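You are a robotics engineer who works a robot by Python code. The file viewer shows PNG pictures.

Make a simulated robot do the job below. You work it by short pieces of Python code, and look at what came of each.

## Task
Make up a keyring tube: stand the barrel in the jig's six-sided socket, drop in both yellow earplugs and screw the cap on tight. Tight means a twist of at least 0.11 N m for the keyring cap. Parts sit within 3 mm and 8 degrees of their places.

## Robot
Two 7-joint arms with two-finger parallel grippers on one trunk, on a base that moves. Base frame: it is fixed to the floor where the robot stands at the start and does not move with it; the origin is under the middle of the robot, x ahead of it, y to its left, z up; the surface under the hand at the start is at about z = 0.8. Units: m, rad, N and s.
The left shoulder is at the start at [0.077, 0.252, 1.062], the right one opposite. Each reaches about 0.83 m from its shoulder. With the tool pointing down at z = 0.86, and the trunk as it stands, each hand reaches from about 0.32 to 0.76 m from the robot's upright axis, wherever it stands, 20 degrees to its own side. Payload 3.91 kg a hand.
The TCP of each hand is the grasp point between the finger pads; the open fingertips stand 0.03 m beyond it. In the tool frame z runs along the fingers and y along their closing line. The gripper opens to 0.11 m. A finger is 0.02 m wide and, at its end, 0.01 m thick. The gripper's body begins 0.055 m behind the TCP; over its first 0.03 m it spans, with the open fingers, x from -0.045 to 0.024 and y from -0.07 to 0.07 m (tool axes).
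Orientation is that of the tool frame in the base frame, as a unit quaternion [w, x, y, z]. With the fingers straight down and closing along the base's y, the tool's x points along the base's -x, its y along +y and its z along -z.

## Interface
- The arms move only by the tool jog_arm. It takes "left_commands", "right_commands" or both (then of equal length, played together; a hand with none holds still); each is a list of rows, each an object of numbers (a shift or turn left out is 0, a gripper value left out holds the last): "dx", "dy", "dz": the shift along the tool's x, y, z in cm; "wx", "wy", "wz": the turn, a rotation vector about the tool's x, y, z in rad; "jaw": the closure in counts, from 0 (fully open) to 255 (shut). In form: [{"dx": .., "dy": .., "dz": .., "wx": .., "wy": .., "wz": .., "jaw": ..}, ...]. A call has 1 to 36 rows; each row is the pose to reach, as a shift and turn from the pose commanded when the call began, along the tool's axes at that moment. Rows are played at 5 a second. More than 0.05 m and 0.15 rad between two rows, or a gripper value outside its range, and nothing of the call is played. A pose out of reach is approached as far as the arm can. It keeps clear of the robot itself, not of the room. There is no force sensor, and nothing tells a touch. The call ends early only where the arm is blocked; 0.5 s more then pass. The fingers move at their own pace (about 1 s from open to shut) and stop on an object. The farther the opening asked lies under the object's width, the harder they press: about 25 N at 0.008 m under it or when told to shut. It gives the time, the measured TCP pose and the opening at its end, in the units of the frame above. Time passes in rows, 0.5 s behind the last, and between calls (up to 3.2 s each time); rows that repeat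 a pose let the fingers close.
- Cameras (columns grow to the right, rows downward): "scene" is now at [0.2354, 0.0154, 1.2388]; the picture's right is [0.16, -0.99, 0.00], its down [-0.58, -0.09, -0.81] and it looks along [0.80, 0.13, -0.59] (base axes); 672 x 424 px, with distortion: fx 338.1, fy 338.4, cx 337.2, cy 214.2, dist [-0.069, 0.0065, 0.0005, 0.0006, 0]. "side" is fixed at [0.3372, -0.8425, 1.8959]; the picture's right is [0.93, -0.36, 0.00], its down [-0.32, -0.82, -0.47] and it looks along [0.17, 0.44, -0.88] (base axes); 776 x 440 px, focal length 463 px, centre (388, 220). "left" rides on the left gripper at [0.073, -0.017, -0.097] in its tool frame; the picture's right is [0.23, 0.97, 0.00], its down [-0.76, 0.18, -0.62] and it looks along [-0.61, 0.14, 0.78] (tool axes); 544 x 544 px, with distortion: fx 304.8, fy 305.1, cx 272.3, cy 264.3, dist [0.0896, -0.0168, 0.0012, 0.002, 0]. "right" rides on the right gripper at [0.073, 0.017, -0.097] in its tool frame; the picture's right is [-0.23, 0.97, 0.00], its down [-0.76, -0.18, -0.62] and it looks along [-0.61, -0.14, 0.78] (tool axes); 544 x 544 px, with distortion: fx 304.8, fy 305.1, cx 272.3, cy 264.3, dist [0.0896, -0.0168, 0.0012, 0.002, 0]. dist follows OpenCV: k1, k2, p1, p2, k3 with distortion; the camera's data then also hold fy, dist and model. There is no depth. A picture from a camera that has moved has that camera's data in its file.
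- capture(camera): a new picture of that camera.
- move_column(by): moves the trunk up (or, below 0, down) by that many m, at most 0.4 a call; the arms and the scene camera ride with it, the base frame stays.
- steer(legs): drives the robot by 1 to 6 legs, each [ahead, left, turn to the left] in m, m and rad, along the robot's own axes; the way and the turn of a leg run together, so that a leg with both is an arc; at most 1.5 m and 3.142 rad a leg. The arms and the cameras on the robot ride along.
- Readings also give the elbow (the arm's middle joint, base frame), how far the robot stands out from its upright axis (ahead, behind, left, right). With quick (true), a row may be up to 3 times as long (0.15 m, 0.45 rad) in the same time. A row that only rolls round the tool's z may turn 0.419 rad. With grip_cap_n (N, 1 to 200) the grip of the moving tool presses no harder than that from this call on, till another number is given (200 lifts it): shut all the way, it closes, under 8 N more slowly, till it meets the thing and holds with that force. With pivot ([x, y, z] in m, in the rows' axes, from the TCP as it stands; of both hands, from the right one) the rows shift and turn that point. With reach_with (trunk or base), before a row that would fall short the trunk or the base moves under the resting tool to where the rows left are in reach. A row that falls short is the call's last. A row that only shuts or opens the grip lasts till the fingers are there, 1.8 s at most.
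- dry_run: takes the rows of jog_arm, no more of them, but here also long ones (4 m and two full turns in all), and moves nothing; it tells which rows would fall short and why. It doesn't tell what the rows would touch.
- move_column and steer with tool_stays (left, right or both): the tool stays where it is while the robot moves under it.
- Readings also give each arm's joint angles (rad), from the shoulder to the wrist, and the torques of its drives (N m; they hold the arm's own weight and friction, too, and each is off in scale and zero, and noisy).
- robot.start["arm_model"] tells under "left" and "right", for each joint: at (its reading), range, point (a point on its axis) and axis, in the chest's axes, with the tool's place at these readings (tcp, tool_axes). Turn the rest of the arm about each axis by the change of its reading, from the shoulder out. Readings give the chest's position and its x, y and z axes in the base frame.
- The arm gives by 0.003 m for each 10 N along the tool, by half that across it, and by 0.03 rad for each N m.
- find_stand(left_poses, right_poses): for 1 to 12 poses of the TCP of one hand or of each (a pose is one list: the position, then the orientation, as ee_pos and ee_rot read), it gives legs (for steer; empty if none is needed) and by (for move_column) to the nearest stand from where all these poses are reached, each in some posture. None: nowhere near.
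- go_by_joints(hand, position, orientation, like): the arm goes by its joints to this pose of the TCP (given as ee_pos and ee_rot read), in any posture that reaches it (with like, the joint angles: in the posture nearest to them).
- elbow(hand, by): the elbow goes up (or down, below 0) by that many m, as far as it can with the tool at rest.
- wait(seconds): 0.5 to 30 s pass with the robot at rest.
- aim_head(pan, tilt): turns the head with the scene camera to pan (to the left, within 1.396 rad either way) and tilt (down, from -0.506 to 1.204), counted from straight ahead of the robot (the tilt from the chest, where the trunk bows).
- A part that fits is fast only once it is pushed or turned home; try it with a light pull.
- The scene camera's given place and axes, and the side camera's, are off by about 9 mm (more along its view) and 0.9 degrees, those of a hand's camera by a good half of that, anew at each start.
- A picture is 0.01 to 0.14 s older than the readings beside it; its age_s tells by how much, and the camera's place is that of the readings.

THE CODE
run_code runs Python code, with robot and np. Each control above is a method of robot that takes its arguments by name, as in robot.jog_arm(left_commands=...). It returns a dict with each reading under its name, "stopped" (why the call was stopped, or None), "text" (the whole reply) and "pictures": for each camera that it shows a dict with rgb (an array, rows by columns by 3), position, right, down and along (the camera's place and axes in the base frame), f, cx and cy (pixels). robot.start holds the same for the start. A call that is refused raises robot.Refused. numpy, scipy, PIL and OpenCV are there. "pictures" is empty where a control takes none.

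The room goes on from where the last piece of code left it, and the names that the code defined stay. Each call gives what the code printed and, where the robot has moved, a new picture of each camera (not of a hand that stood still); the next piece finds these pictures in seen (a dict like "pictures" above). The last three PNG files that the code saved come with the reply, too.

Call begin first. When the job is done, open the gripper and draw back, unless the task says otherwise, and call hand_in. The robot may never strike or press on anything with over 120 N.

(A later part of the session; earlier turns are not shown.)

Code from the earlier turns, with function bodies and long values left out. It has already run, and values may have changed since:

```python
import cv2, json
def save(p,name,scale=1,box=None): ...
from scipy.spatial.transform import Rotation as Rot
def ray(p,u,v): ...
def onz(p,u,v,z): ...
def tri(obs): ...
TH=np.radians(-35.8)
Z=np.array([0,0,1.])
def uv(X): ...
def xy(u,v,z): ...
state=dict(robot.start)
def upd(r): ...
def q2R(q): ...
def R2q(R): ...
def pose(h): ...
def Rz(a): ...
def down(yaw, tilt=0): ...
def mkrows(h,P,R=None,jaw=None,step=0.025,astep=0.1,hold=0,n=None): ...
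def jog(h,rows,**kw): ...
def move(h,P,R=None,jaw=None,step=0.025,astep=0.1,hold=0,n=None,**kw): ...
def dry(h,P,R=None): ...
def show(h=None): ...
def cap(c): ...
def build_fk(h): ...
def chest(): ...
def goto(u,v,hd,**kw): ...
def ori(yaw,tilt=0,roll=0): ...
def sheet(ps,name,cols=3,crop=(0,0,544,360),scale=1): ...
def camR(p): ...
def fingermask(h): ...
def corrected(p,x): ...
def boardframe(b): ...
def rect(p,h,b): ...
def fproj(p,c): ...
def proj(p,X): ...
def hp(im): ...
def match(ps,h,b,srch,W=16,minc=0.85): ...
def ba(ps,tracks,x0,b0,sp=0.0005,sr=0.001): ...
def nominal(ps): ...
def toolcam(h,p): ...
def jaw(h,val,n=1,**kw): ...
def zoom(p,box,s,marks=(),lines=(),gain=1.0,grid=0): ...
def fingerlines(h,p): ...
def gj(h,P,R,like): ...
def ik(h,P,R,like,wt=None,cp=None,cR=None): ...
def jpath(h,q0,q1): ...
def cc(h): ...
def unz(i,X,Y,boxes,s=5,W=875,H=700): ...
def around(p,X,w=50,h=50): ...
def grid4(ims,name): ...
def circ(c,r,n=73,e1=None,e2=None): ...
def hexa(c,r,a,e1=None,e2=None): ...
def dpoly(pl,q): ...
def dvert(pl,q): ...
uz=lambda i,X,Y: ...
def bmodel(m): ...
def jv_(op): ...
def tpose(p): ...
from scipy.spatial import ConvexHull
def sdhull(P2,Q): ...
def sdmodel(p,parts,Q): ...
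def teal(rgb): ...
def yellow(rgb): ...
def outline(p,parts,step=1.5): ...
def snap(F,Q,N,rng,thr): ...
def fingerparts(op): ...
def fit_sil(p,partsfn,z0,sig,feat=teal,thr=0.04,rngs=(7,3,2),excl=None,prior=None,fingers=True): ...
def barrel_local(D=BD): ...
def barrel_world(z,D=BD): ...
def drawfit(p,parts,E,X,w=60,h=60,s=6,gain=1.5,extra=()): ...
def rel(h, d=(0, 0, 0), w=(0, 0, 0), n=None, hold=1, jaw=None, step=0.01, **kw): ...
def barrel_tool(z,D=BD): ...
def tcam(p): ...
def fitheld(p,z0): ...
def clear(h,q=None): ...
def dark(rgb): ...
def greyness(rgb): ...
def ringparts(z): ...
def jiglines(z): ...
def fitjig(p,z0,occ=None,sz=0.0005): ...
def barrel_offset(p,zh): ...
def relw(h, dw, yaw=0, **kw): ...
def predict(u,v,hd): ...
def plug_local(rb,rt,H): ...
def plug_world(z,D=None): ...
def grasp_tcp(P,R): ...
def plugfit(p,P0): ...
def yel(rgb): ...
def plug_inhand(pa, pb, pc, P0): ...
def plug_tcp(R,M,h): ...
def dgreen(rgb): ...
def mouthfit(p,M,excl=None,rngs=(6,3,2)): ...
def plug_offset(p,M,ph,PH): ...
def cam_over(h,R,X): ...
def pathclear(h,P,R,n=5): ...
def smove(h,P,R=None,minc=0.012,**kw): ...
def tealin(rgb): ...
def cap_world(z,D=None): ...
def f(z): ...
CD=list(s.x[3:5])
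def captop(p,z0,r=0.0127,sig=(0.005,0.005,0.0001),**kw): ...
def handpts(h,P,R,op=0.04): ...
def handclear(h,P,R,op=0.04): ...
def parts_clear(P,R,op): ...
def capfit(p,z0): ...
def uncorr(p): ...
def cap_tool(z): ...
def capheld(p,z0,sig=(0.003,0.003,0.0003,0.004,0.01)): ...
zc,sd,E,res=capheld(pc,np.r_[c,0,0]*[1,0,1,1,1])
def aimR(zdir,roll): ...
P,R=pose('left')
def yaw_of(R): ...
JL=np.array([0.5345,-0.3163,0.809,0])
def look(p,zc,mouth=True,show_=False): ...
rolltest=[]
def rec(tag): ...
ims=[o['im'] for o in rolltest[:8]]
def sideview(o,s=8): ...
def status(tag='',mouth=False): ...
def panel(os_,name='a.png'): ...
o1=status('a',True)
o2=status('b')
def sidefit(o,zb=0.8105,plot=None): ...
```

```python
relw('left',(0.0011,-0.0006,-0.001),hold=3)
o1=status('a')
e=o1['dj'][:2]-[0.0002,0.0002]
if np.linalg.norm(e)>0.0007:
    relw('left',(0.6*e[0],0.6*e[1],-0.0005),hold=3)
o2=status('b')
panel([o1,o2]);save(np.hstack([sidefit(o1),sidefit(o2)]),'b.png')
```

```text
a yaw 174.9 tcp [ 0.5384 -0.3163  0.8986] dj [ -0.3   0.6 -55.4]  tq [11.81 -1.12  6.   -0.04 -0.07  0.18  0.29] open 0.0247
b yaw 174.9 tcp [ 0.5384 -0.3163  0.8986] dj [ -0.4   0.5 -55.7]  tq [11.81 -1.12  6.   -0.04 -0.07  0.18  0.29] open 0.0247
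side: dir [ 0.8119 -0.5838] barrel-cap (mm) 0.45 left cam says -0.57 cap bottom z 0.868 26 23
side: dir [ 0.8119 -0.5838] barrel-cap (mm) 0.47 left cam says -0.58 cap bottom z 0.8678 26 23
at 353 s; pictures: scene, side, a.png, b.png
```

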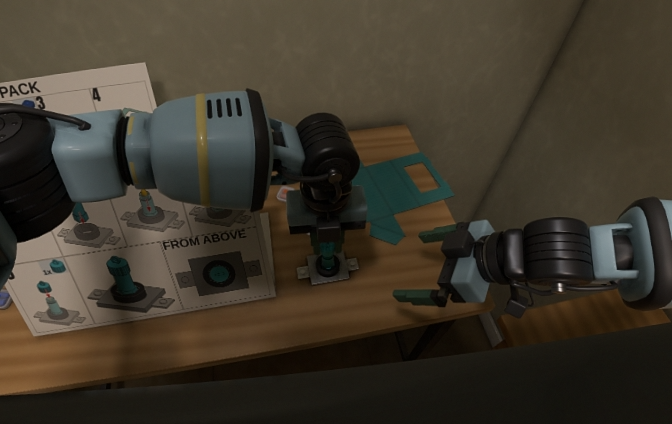

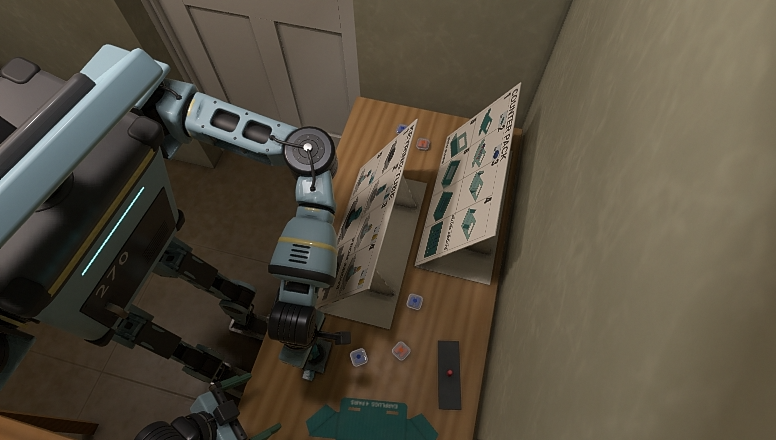

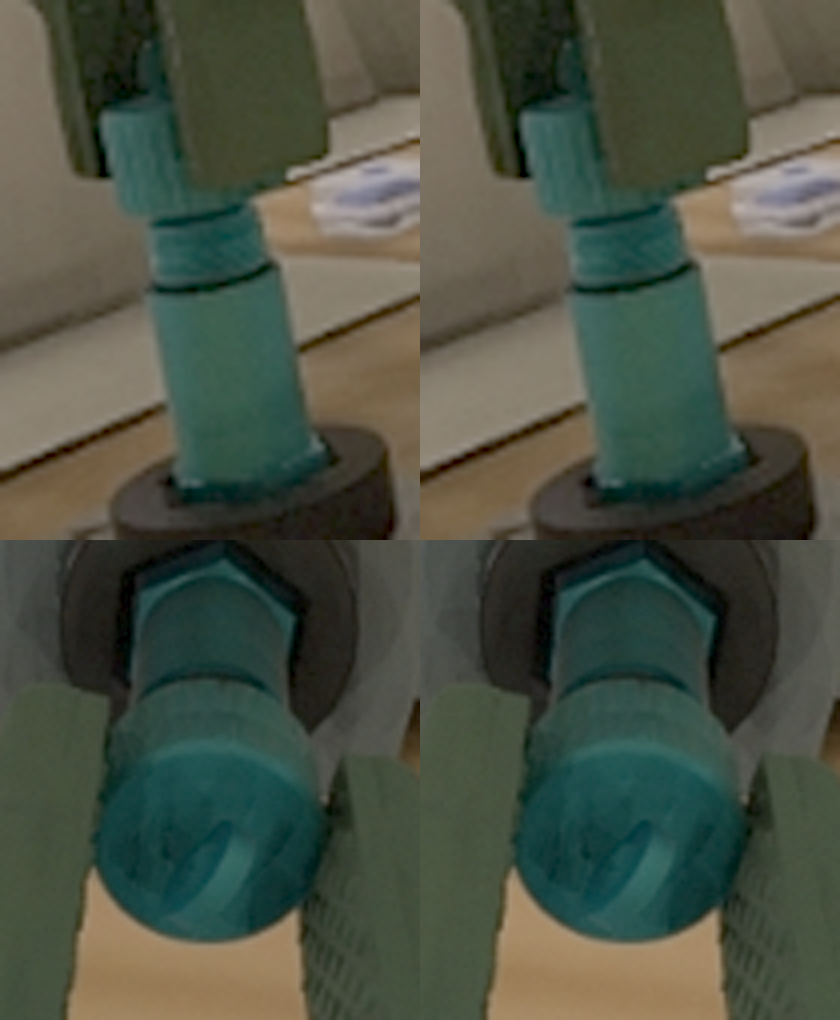

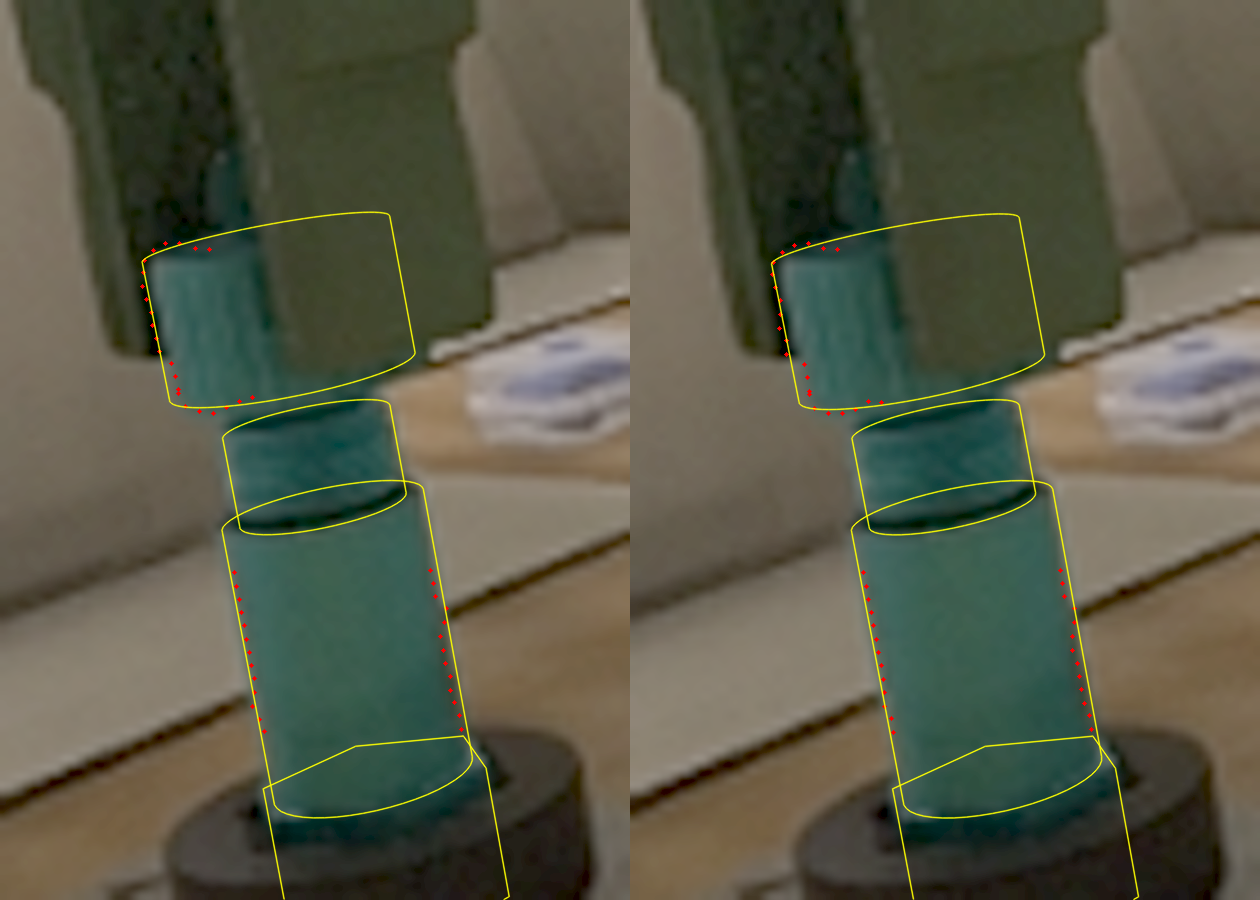

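```python
log=[]
relw('left',(-0.0002,0.0002,-0.002),hold=2,step=0.001);log.append(status('0'))
for k in range(9):
    relw('left',(0,0,-0.0015),hold=2,step=0.001);o=status(str(k+1));log.append(o)
    if o['tq'][2]<5.2: break
panel(log[-4:])
```

```text
0 yaw 175.0 tcp [ 0.537  -0.3163  0.8965] dj [ -0.2   0.5 -52.8]  tq [11.67 -1.6   6.   -0.13 -0.04  0.2   0.3 ] open 0.0247
1 yaw 175.0 tcp [ 0.5369 -0.3164  0.8962] dj [ -0.1   0.5 -52.6]  tq [10.57 -1.41  5.23 -0.28 -0.1   0.13  0.31] open 0.0247
2 yaw 175.0 tcp [ 0.5383 -0.3166  0.8947] dj [ -0.1   0.7 -52.4]  tq [ 9.86 -1.31  4.39 -0.08 -0.1   0.18  0.32] open 0.0247
at 356 s; pictures: scene, side, a.png
```

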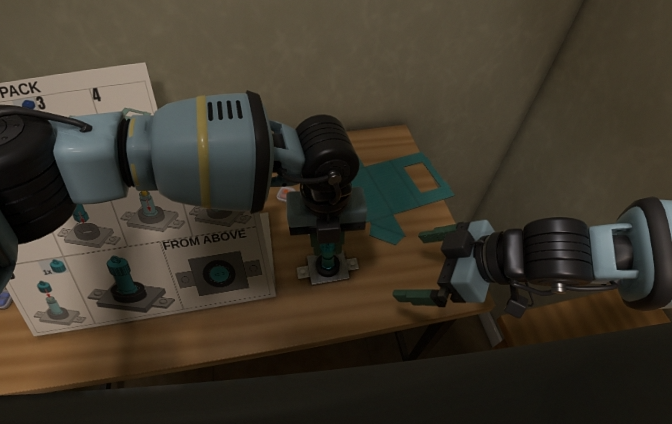

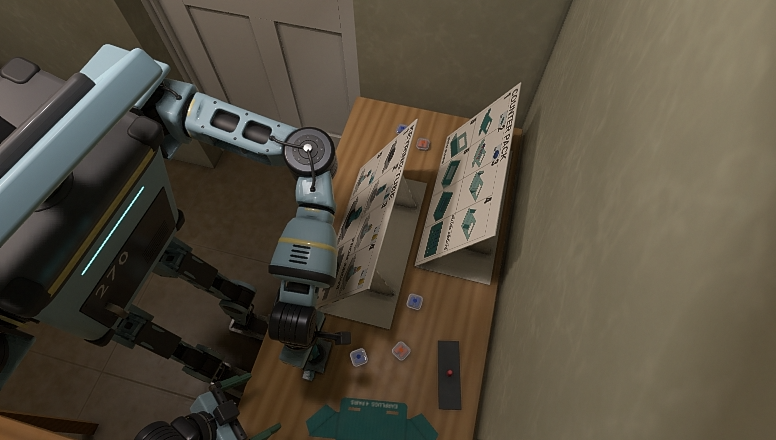

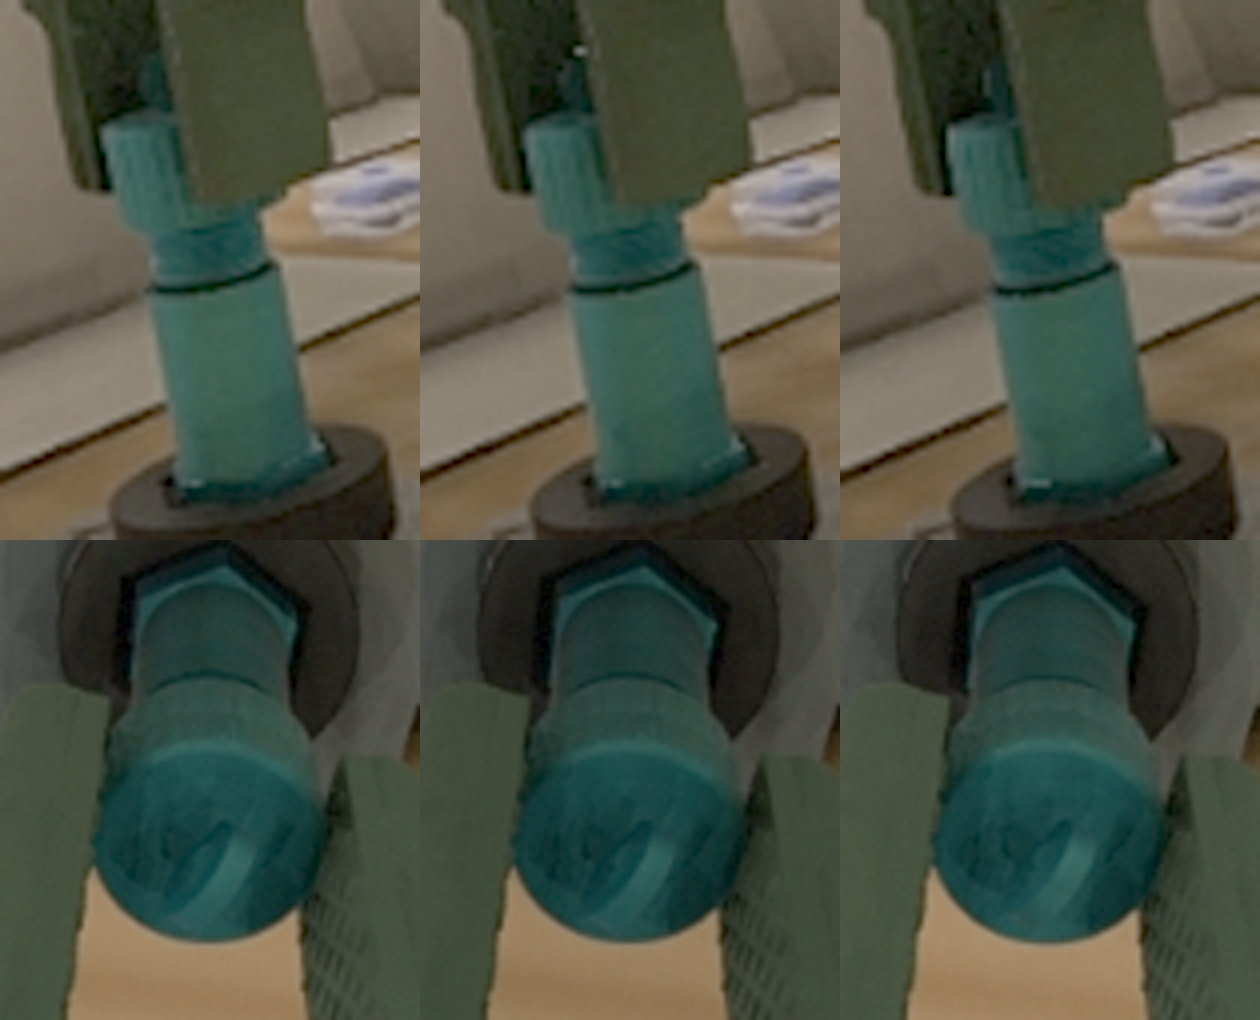

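```python
relw('left',(0,0,0.0065),hold=3,step=0.002)
o1=status('lifted')
def ortho(r,X,half=(0.022,0.028),res=0.00005,gain=1.9):
    # resample the side picture onto an upright plane through X, facing the camera
    w=np.array(X)-r['position'];s_=np.array([w[1],-w[0],0]);s_/=np.linalg.norm(s_)
    a,b=np.meshgrid(np.arange(-half[0],half[0],res),np.arange(half[1],-half[1],-res))
    px=proj(r,(np.array(X)+a[...,None]*s_+b[...,None]*Z).reshape(-1,3)).reshape(a.shape+(2,)).astype(np.float32)
    im=cv2.remap(r['rgb'],px[...,0],px[...,1],cv2.INTER_LANCZOS4);im=(255*(im/255.)**(1/gain)).astype(np.uint8)
    for k in range(-20,21,2):
        x=int((k/1000+half[0])/res);cv2.line(im,(x,0),(x,14 if k%10 else 30),(255,255,255),1)
    for k in range(-26,27,2):
        y=int((half[1]-k/1000)/res);cv2.line(im,(0,y),(14 if k%10 else 30,y),(255,255,255),1)
    return im
XS=xy(0.535,-0.3163,0.863)
save(np.hstack([ortho(o1['r'],XS),ortho(log[-1]['r'],XS)]),'a.png')
save(zoom(o1['p'],(225,140,310,260),9,gain=1.8,grid=10),'b.png')
```

```text
lifted yaw 175.1 tcp [ 0.5366 -0.316   0.9012] dj [ -0.4   0.1 -57.9]  tq [11.5  -1.24  5.89 -0.27 -0.05  0.17  0.29] open 0.0247
at 358 s; pictures: scene, left, side, a.png, b.png
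```

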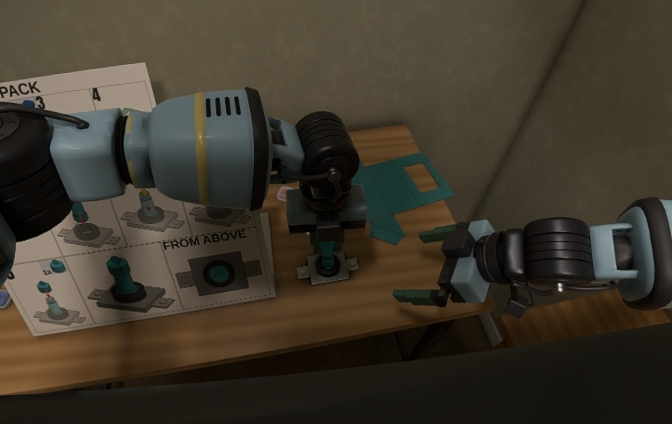

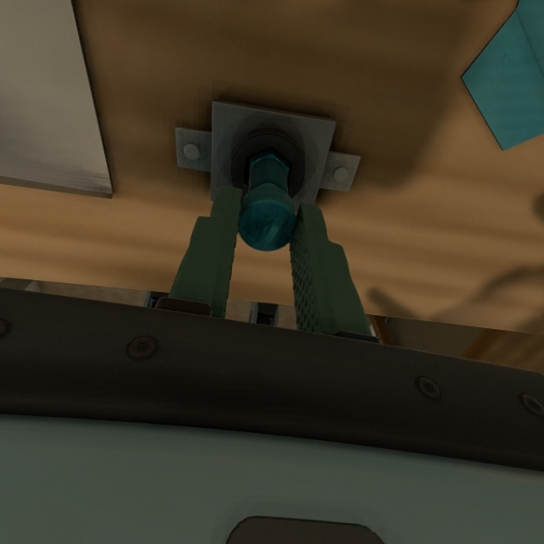

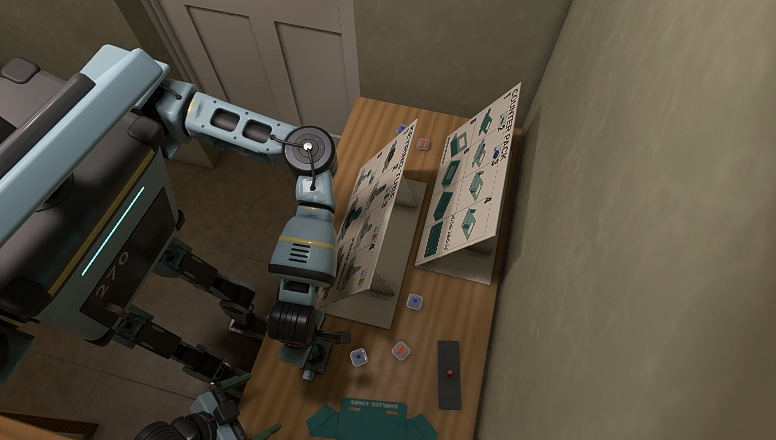

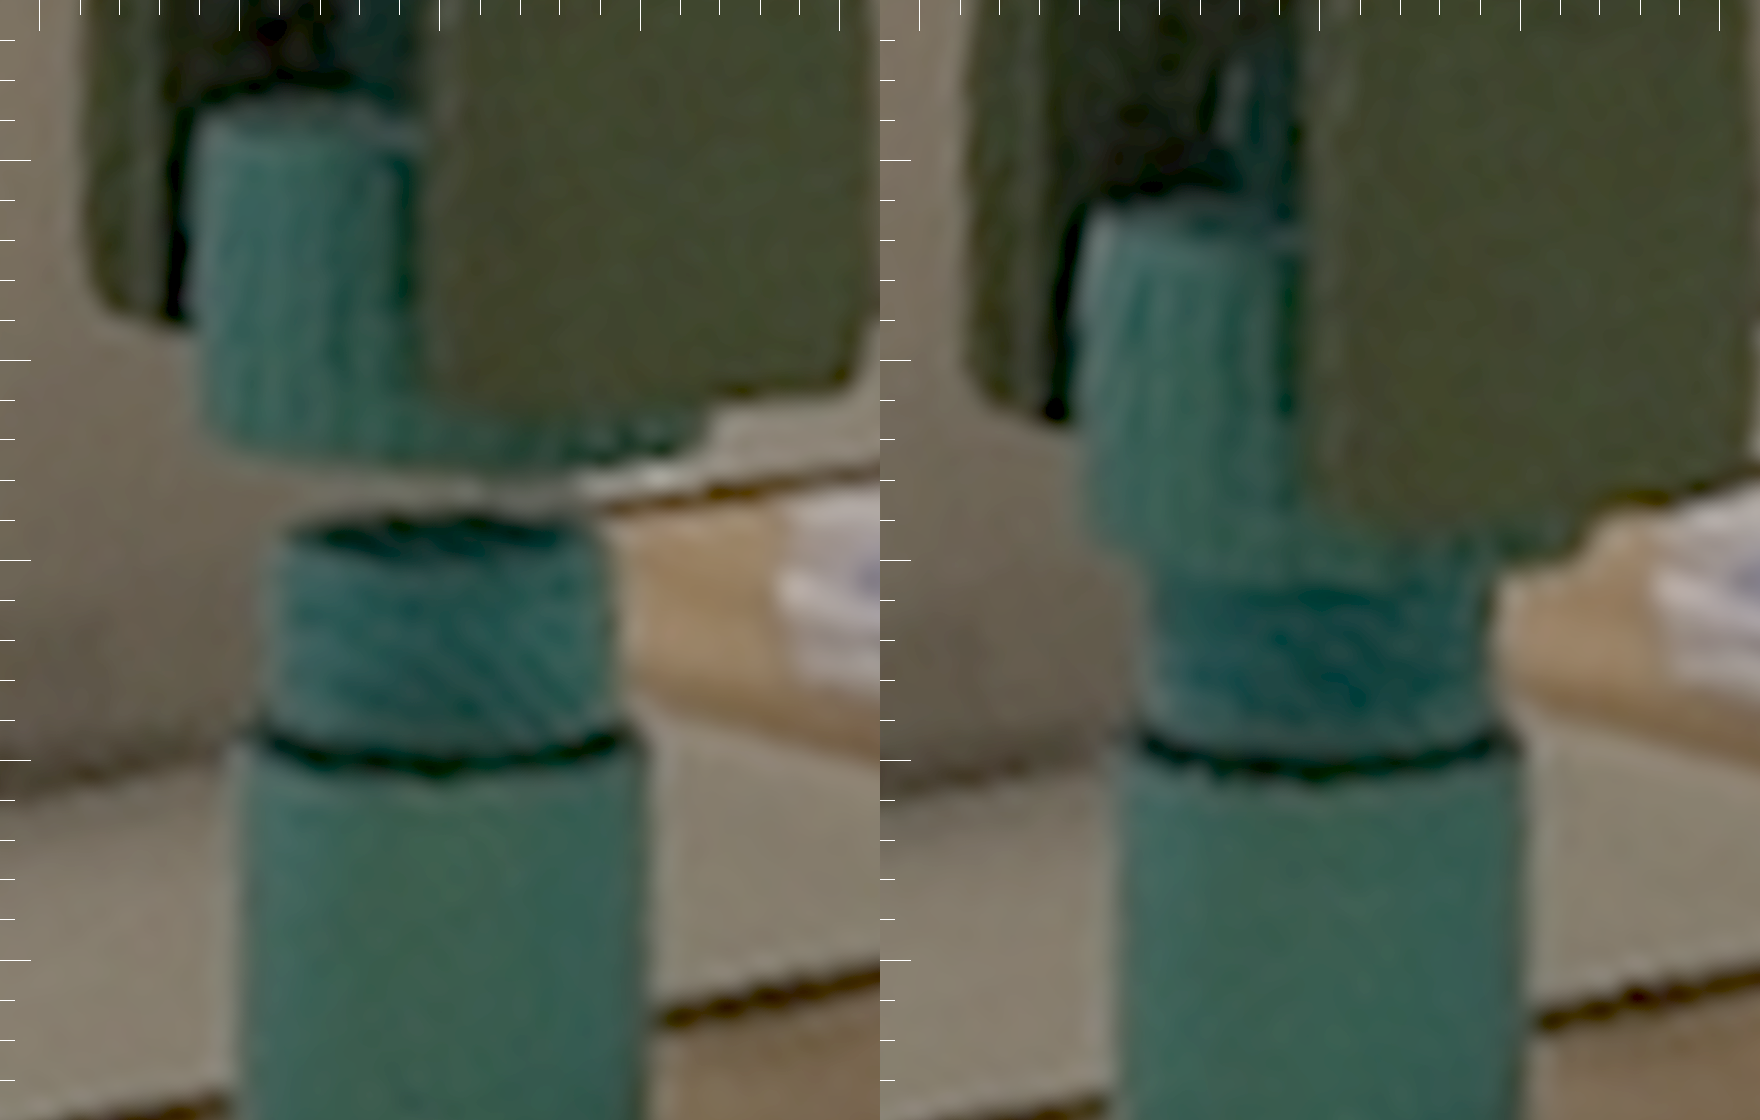

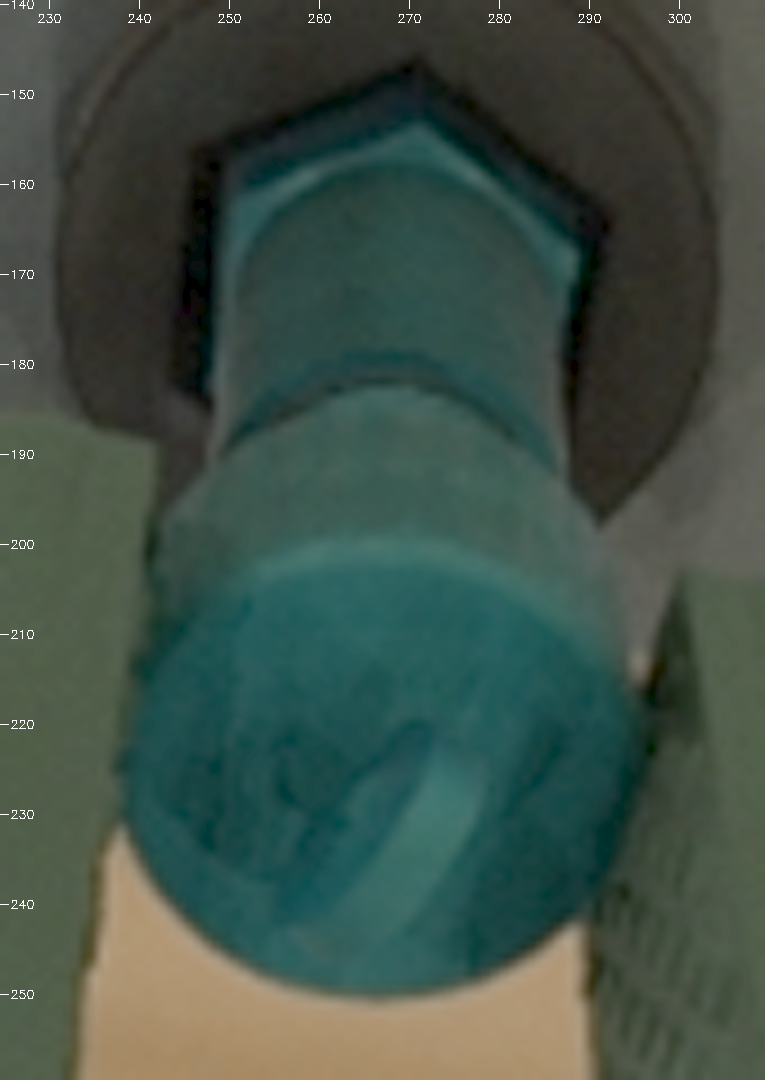

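```python
def barrel_in_tool(o):
    p=o['p'];tp,tR=tpose(p);tq=tcam(p);zj=o['jig']
    z,sd,E,res=fit_sil(p,lambda z:barrel_world(np.r_[z,zj[2],0,0,0])[1:2],zj[:2],np.array([0.002,0.0001+0.002]),feat=lambda a:-dark(a),thr=0.03,rngs=(2,2),excl=lambda Q:(Q[:,1]>170)&(Q[:,1]<187)&(sdmodel(tq,cap_tool(zc),Q)>2))
    return z,E
p=o1['p'];tp,tR=tpose(p);zj=o1['jig'];cb=tp+tR@(zc[:3]+[0,0,CD[1]])
c=uv(cb);print('body centre px if aligned',proj(p,xy(c[0],c[1],zj[2]+0.028)),'jig axis px',proj(p,xy(zj[0],zj[1],zj[2]+0.028)),'mm/px',np.linalg.norm(cb-p['position'])/305)
relw('left',(0,0,0.03),hold=0,step=0.01)
P_hover=pose('left')[0].copy()
R=Rot.from_rotvec(xy(-0.81,0.58,0)*np.radians(40)).as_matrix()@ori(175);print(uv(R[:,2]))
print(pathclear('left',xy(0.475,-0.385,0.93),R),dry('left',xy(0.475,-0.385,0.93),R))
R=Rot.from_rotvec(xy(-0.95,0.3,0)*np.radians(35)).as_matrix()@ori(175);print(uv(R[:,2]))
print(pathclear('left',xy(0.47,-0.36,0.94),R),handclear('left',xy(0.47,-0.36,0.94),R))
```

```text
body centre px if aligned [[267.2746 184.3087]] jig axis px [[267.0237 184.8924]] mm/px 0.0004791437561231995
[-0.3731 -0.521  -0.7677]
{'fore': 0.034, 'hand': 0.026, 'cam': 0.056} every row is in reach
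[-0.1722 -0.5452 -0.8205]
{'fore': 0.07, 'hand': 0.029, 'cam': 0.051} 0.056
at 359 s; pictures: scene, left, side
```

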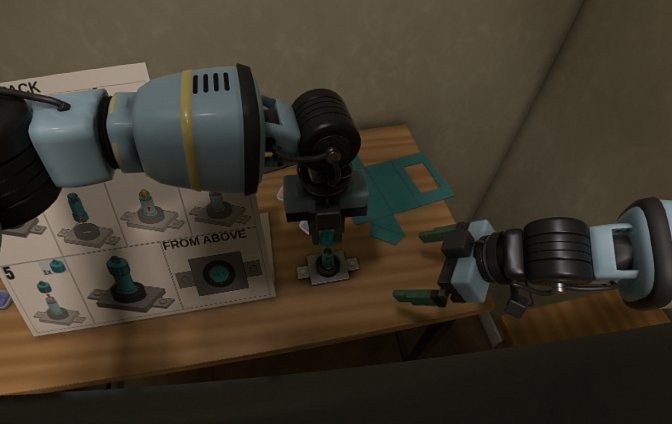

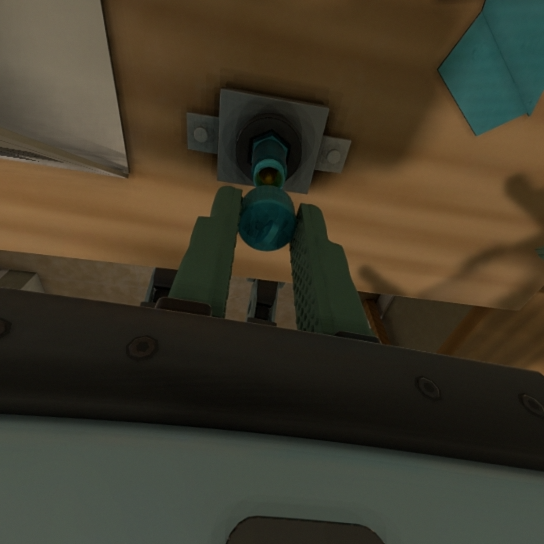

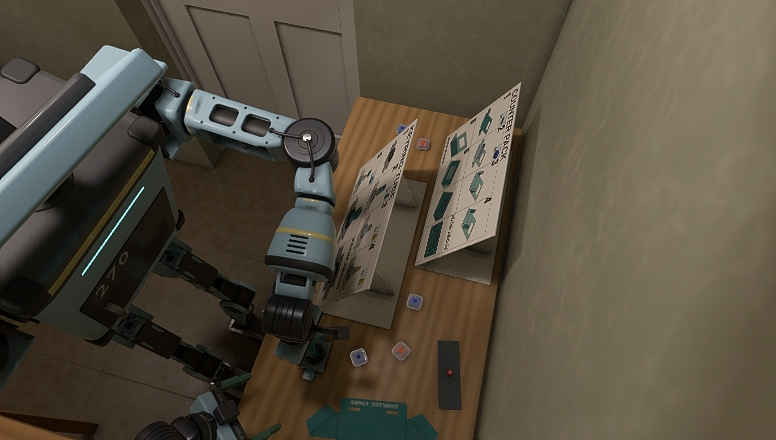

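```python
R=Rot.from_rotvec(xy(-0.93,0.37,0)*np.radians(42)).as_matrix()@ori(175)
PP=xy(0.49,-0.365,0.93);print(pathclear('left',PP,R),handclear('left',PP,R))
smove('left',xy(0.50,-0.34,0.935),ori(175),minc=0.01)
print(smove('left',PP,R,hold=2,minc=0.015));show('left')
r=cc('right');l=cc('left');tp,tR=tpose(l);cb=tp+tR@(zc[:3]+[0,0,CD[1]])
bx=around(r,cb,35,35)
save(np.hstack([zoom(r,bx,12,gain=2.2,grid=10),zoom(r,bx,12,gain=2.2,lines=[proj(r,circ(cb,a,73,tR[:,0],tR[:,1])) for a in(0.0126,0.0088)])]),'a.png');print(np.linalg.norm(cb-r['position'])/305)
```

```text
{'fore': 0.029, 'hand': 0.014, 'cam': 0.047} 0.039
NOT MOVED: board {'fore': 0.029, 'hand': 0.014, 'cam': 0.05}
False
left uv [ 0.4993 -0.3394  0.9356] yaw_t 174.8 z-axis [-0.0011  0.0039 -1.    ] open 0.0247 elbow uv [ 0.4856 -0.0379  1.184 ] q [1.864, 0.087, -1.758, 1.618, -1.618, 1.386, 1.532]
base uv [ 0.0869 -0.2558] head_t -5.1 chest [ 0.1124 -0.2584  1.2097] t 359.6
0.000803498436263538
at 360 s; pictures: scene, left, side, a.png
```

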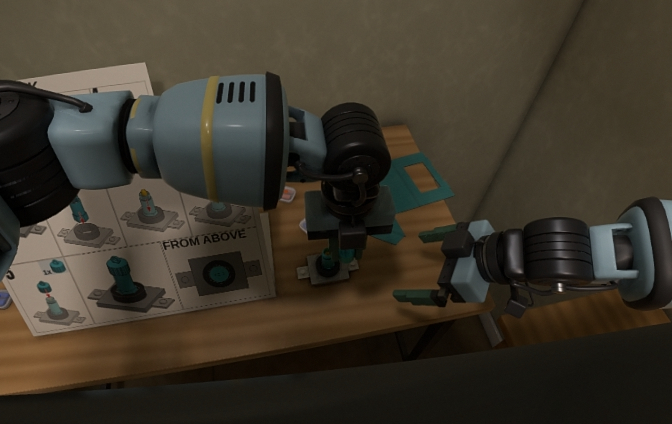

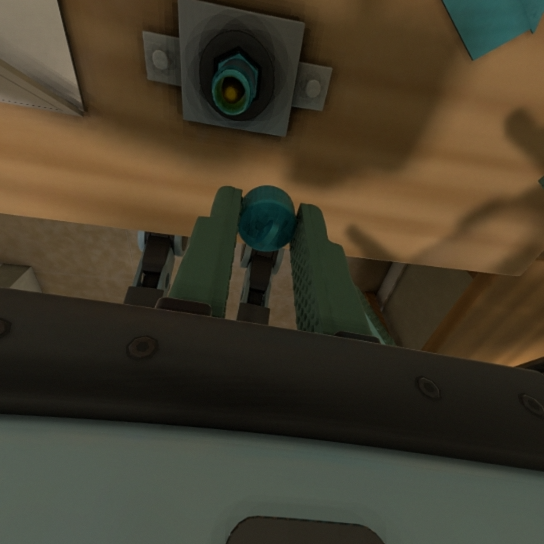

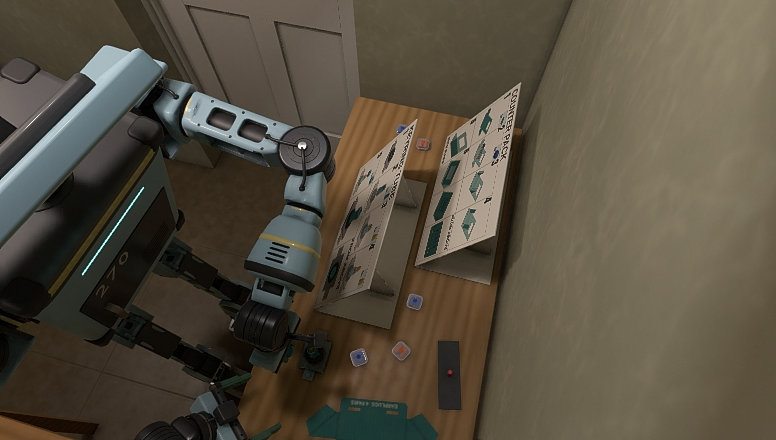

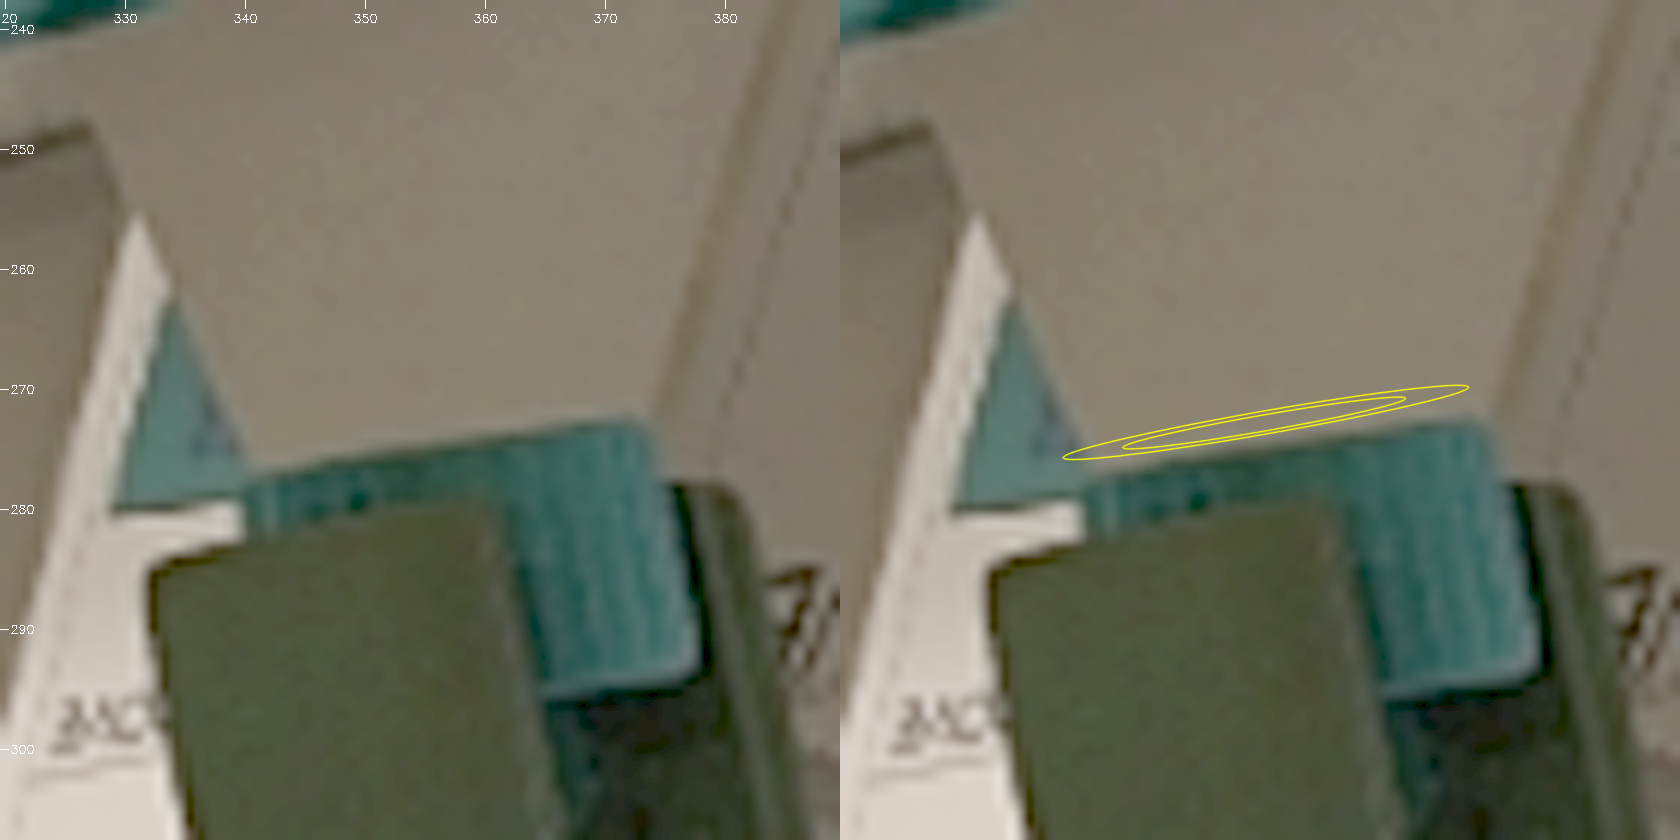

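```python
R=Rot.from_rotvec(xy(-0.97,0.24,0)*np.radians(33)).as_matrix()@ori(175)
PP=xy(0.485,-0.36,0.94);print(pathclear('left',PP,R),handclear('left',PP,R))
print(smove('left',PP,R,hold=2,minc=0.02));show('left')
r=cc('right');l=cc('left');tp,tR=tpose(l);cb=tp+tR@(zc[:3]+[0,0,CD[1]])
bx=around(r,cb,35,35)
save(np.hstack([zoom(r,bx,12,gain=2.2,grid=10),zoom(r,bx,12,gain=2.2,lines=[proj(r,circ(cb+0.002*Z,a,73,tR[:,0],tR[:,1])) for a in(0.0126,0.0088)])]),'a.png');print(np.linalg.norm(cb-r['position'])/305)
```

```text
{'fore': 0.068, 'hand': 0.049, 'cam': 0.057} 0.053
True
left uv [ 0.486  -0.3607  0.9402] yaw_t 173.5 z-axis [-0.1276 -0.5285 -0.8393] open 0.0247 elbow uv [0.4749 0.0425 1.1248] q [1.667, 0.337, -1.607, 1.785, -1.641, 0.955, 1.396]
base uv [ 0.0869 -0.2559] head_t -5.1 chest [ 0.1123 -0.2587  1.2094] t 361.4
0.0006709190111897093
at 361 s; pictures: scene, left, side, a.png
```

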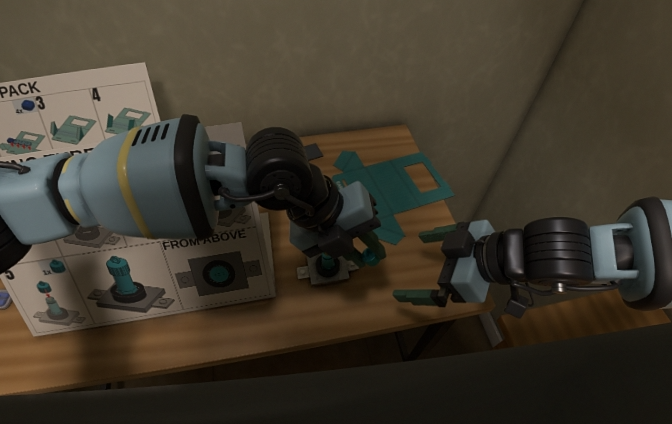

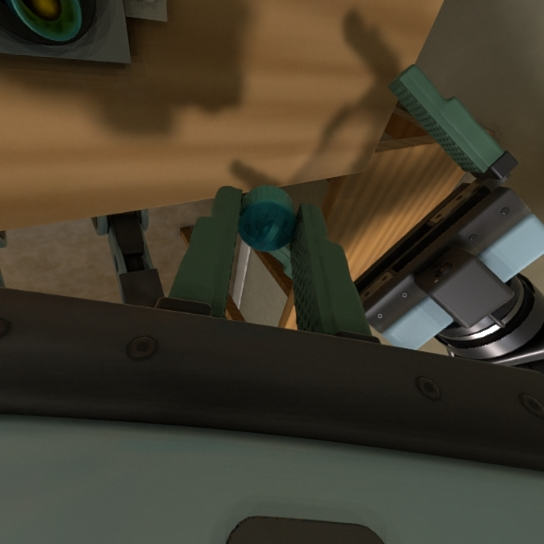

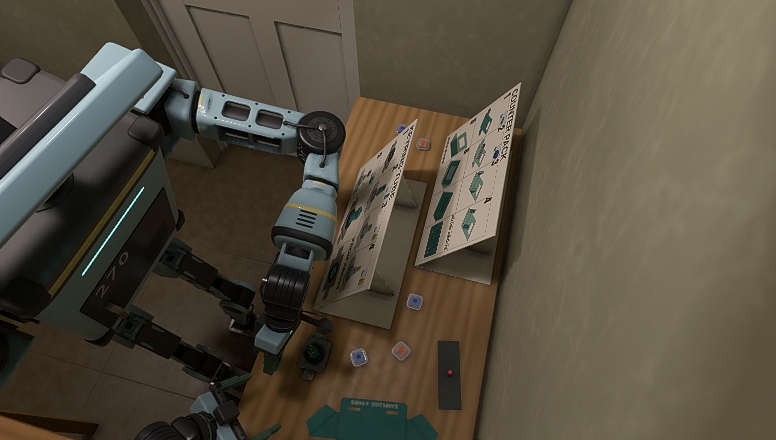

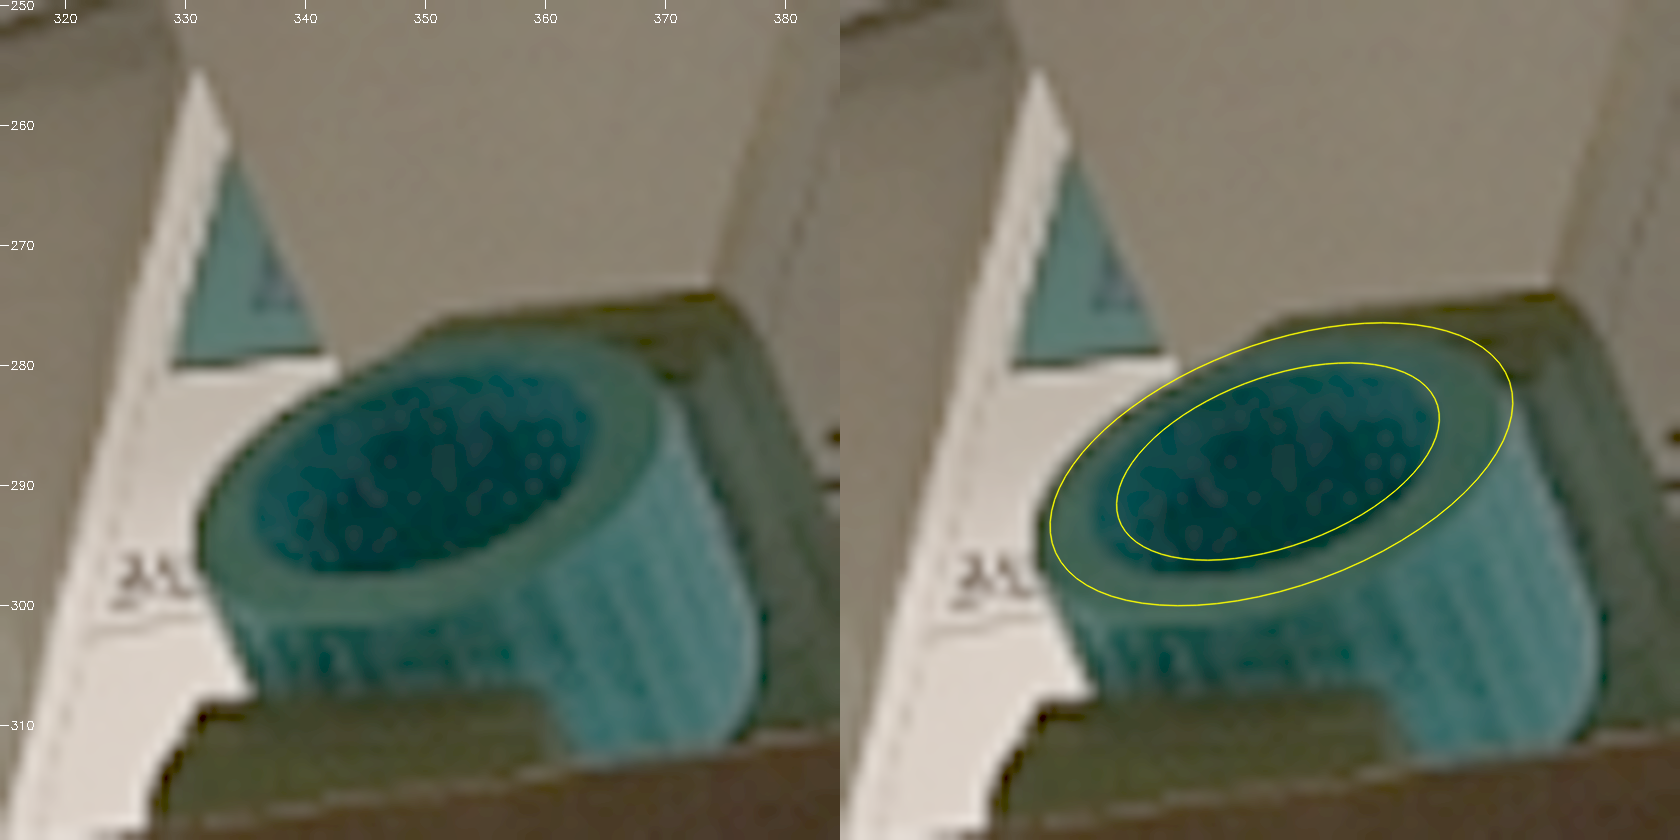

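```python
print(smove('left',xy(0.50,-0.34,0.94),ori(175),minc=0.01))
print(smove('left',xy(0.5357,-0.3164,0.925),ori(175),minc=0.005,hold=1))
upd(robot.elbow(hand='left',by=0.02));show('left')
REF=o1
def tshift(A,B,box,s=60):
    f=lambda im:cv2.GaussianBlur(im.astype(np.float32),(0,0),3)
    A=f(A);B=f(B);T=A[box[1]:box[3],box[0]:box[2]];y0=max(0,box[1]-4*s);x0=box[0]-s
    c=cv2.matchTemplate(B[y0:box[3]+4*s,x0:box[2]+s],T,cv2.TM_CCOEFF_NORMED);iy,ix=np.unravel_index(c.argmax(),c.shape)
    return np.array([ix+x0-box[0],iy+y0-box[1]])*0.05,c.max()
def orthofix(r):
    q=dict(REF['r']);q['rgb']=r['rgb'];return ortho(q,XS)
OREF=orthofix(REF['r'])
def align(o):
    B=orthofix(o['r']);dc,c1=tshift(OREF,B,(170,90,470,400));db,c2=tshift(OREF,B,(240,690,650,860))
    s_off=-0.55+db[0]-dc[0]           # barrel minus cap along (0.81,-0.58)
    gap=(563-470)*0.05+db[1]-dc[1]     # cap edge above the rim
    v_off=o['dj'][1]*1000-0.45
    u_off=(s_off+0.58*v_off)/0.81
    print('   barrel-cap u %.2f v %.2f (s %.2f) gap %.2f | barrel shift %s corr %.2f %.2f'%(u_off,v_off,s_off,gap,db.round(2),c1,c2));return np.array([u_off,v_off,gap])/1000
o=status('hover')
relw('left',(0.7*(o['dj'][0]-0.00055),0.7*(o['dj'][1]-0.00045),o['dj'][2]+0.059),hold=3,step=0.005)
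o=status('near');a=align(o)
save(np.hstack([OREF,orthofix(o['r'])]),'a.png',0.7)
```

```text
True
True
left uv [ 0.5376 -0.3168  0.9244] yaw_t 175.0 z-axis [-0.0053 -0.0035 -1.    ] open 0.0247 elbow uv [ 0.4852 -0.0244  1.2054] q [1.93, 0.122, -1.88, 1.539, -1.524, 1.262, 1.401]
base uv [ 0.0869 -0.2558] head_t -5.1 chest [ 0.1113 -0.2586  1.2105] t 364.7
hover yaw 175.0 tcp [ 0.5376 -0.3168  0.9244] dj [ -0.5   1.2 -81.5]  tq [11.42 -0.27  6.07 -0.74 -0.11  0.2   0.32] open 0.0247
near yaw 175.0 tcp [ 0.5362 -0.3156  0.9013] dj [  1.3   0.7 -57.6]  tq [11.73 -0.86  5.97 -0.57 -0.03  0.2   0.3 ] open 0.0247
   barrel-cap u 0.63 v 0.28 (s 0.35) gap 4.95 | barrel shift [ 0.05 -0.1 ] corr 0.97 0.98
at 366 s; pictures: scene, left, side, a.png
```

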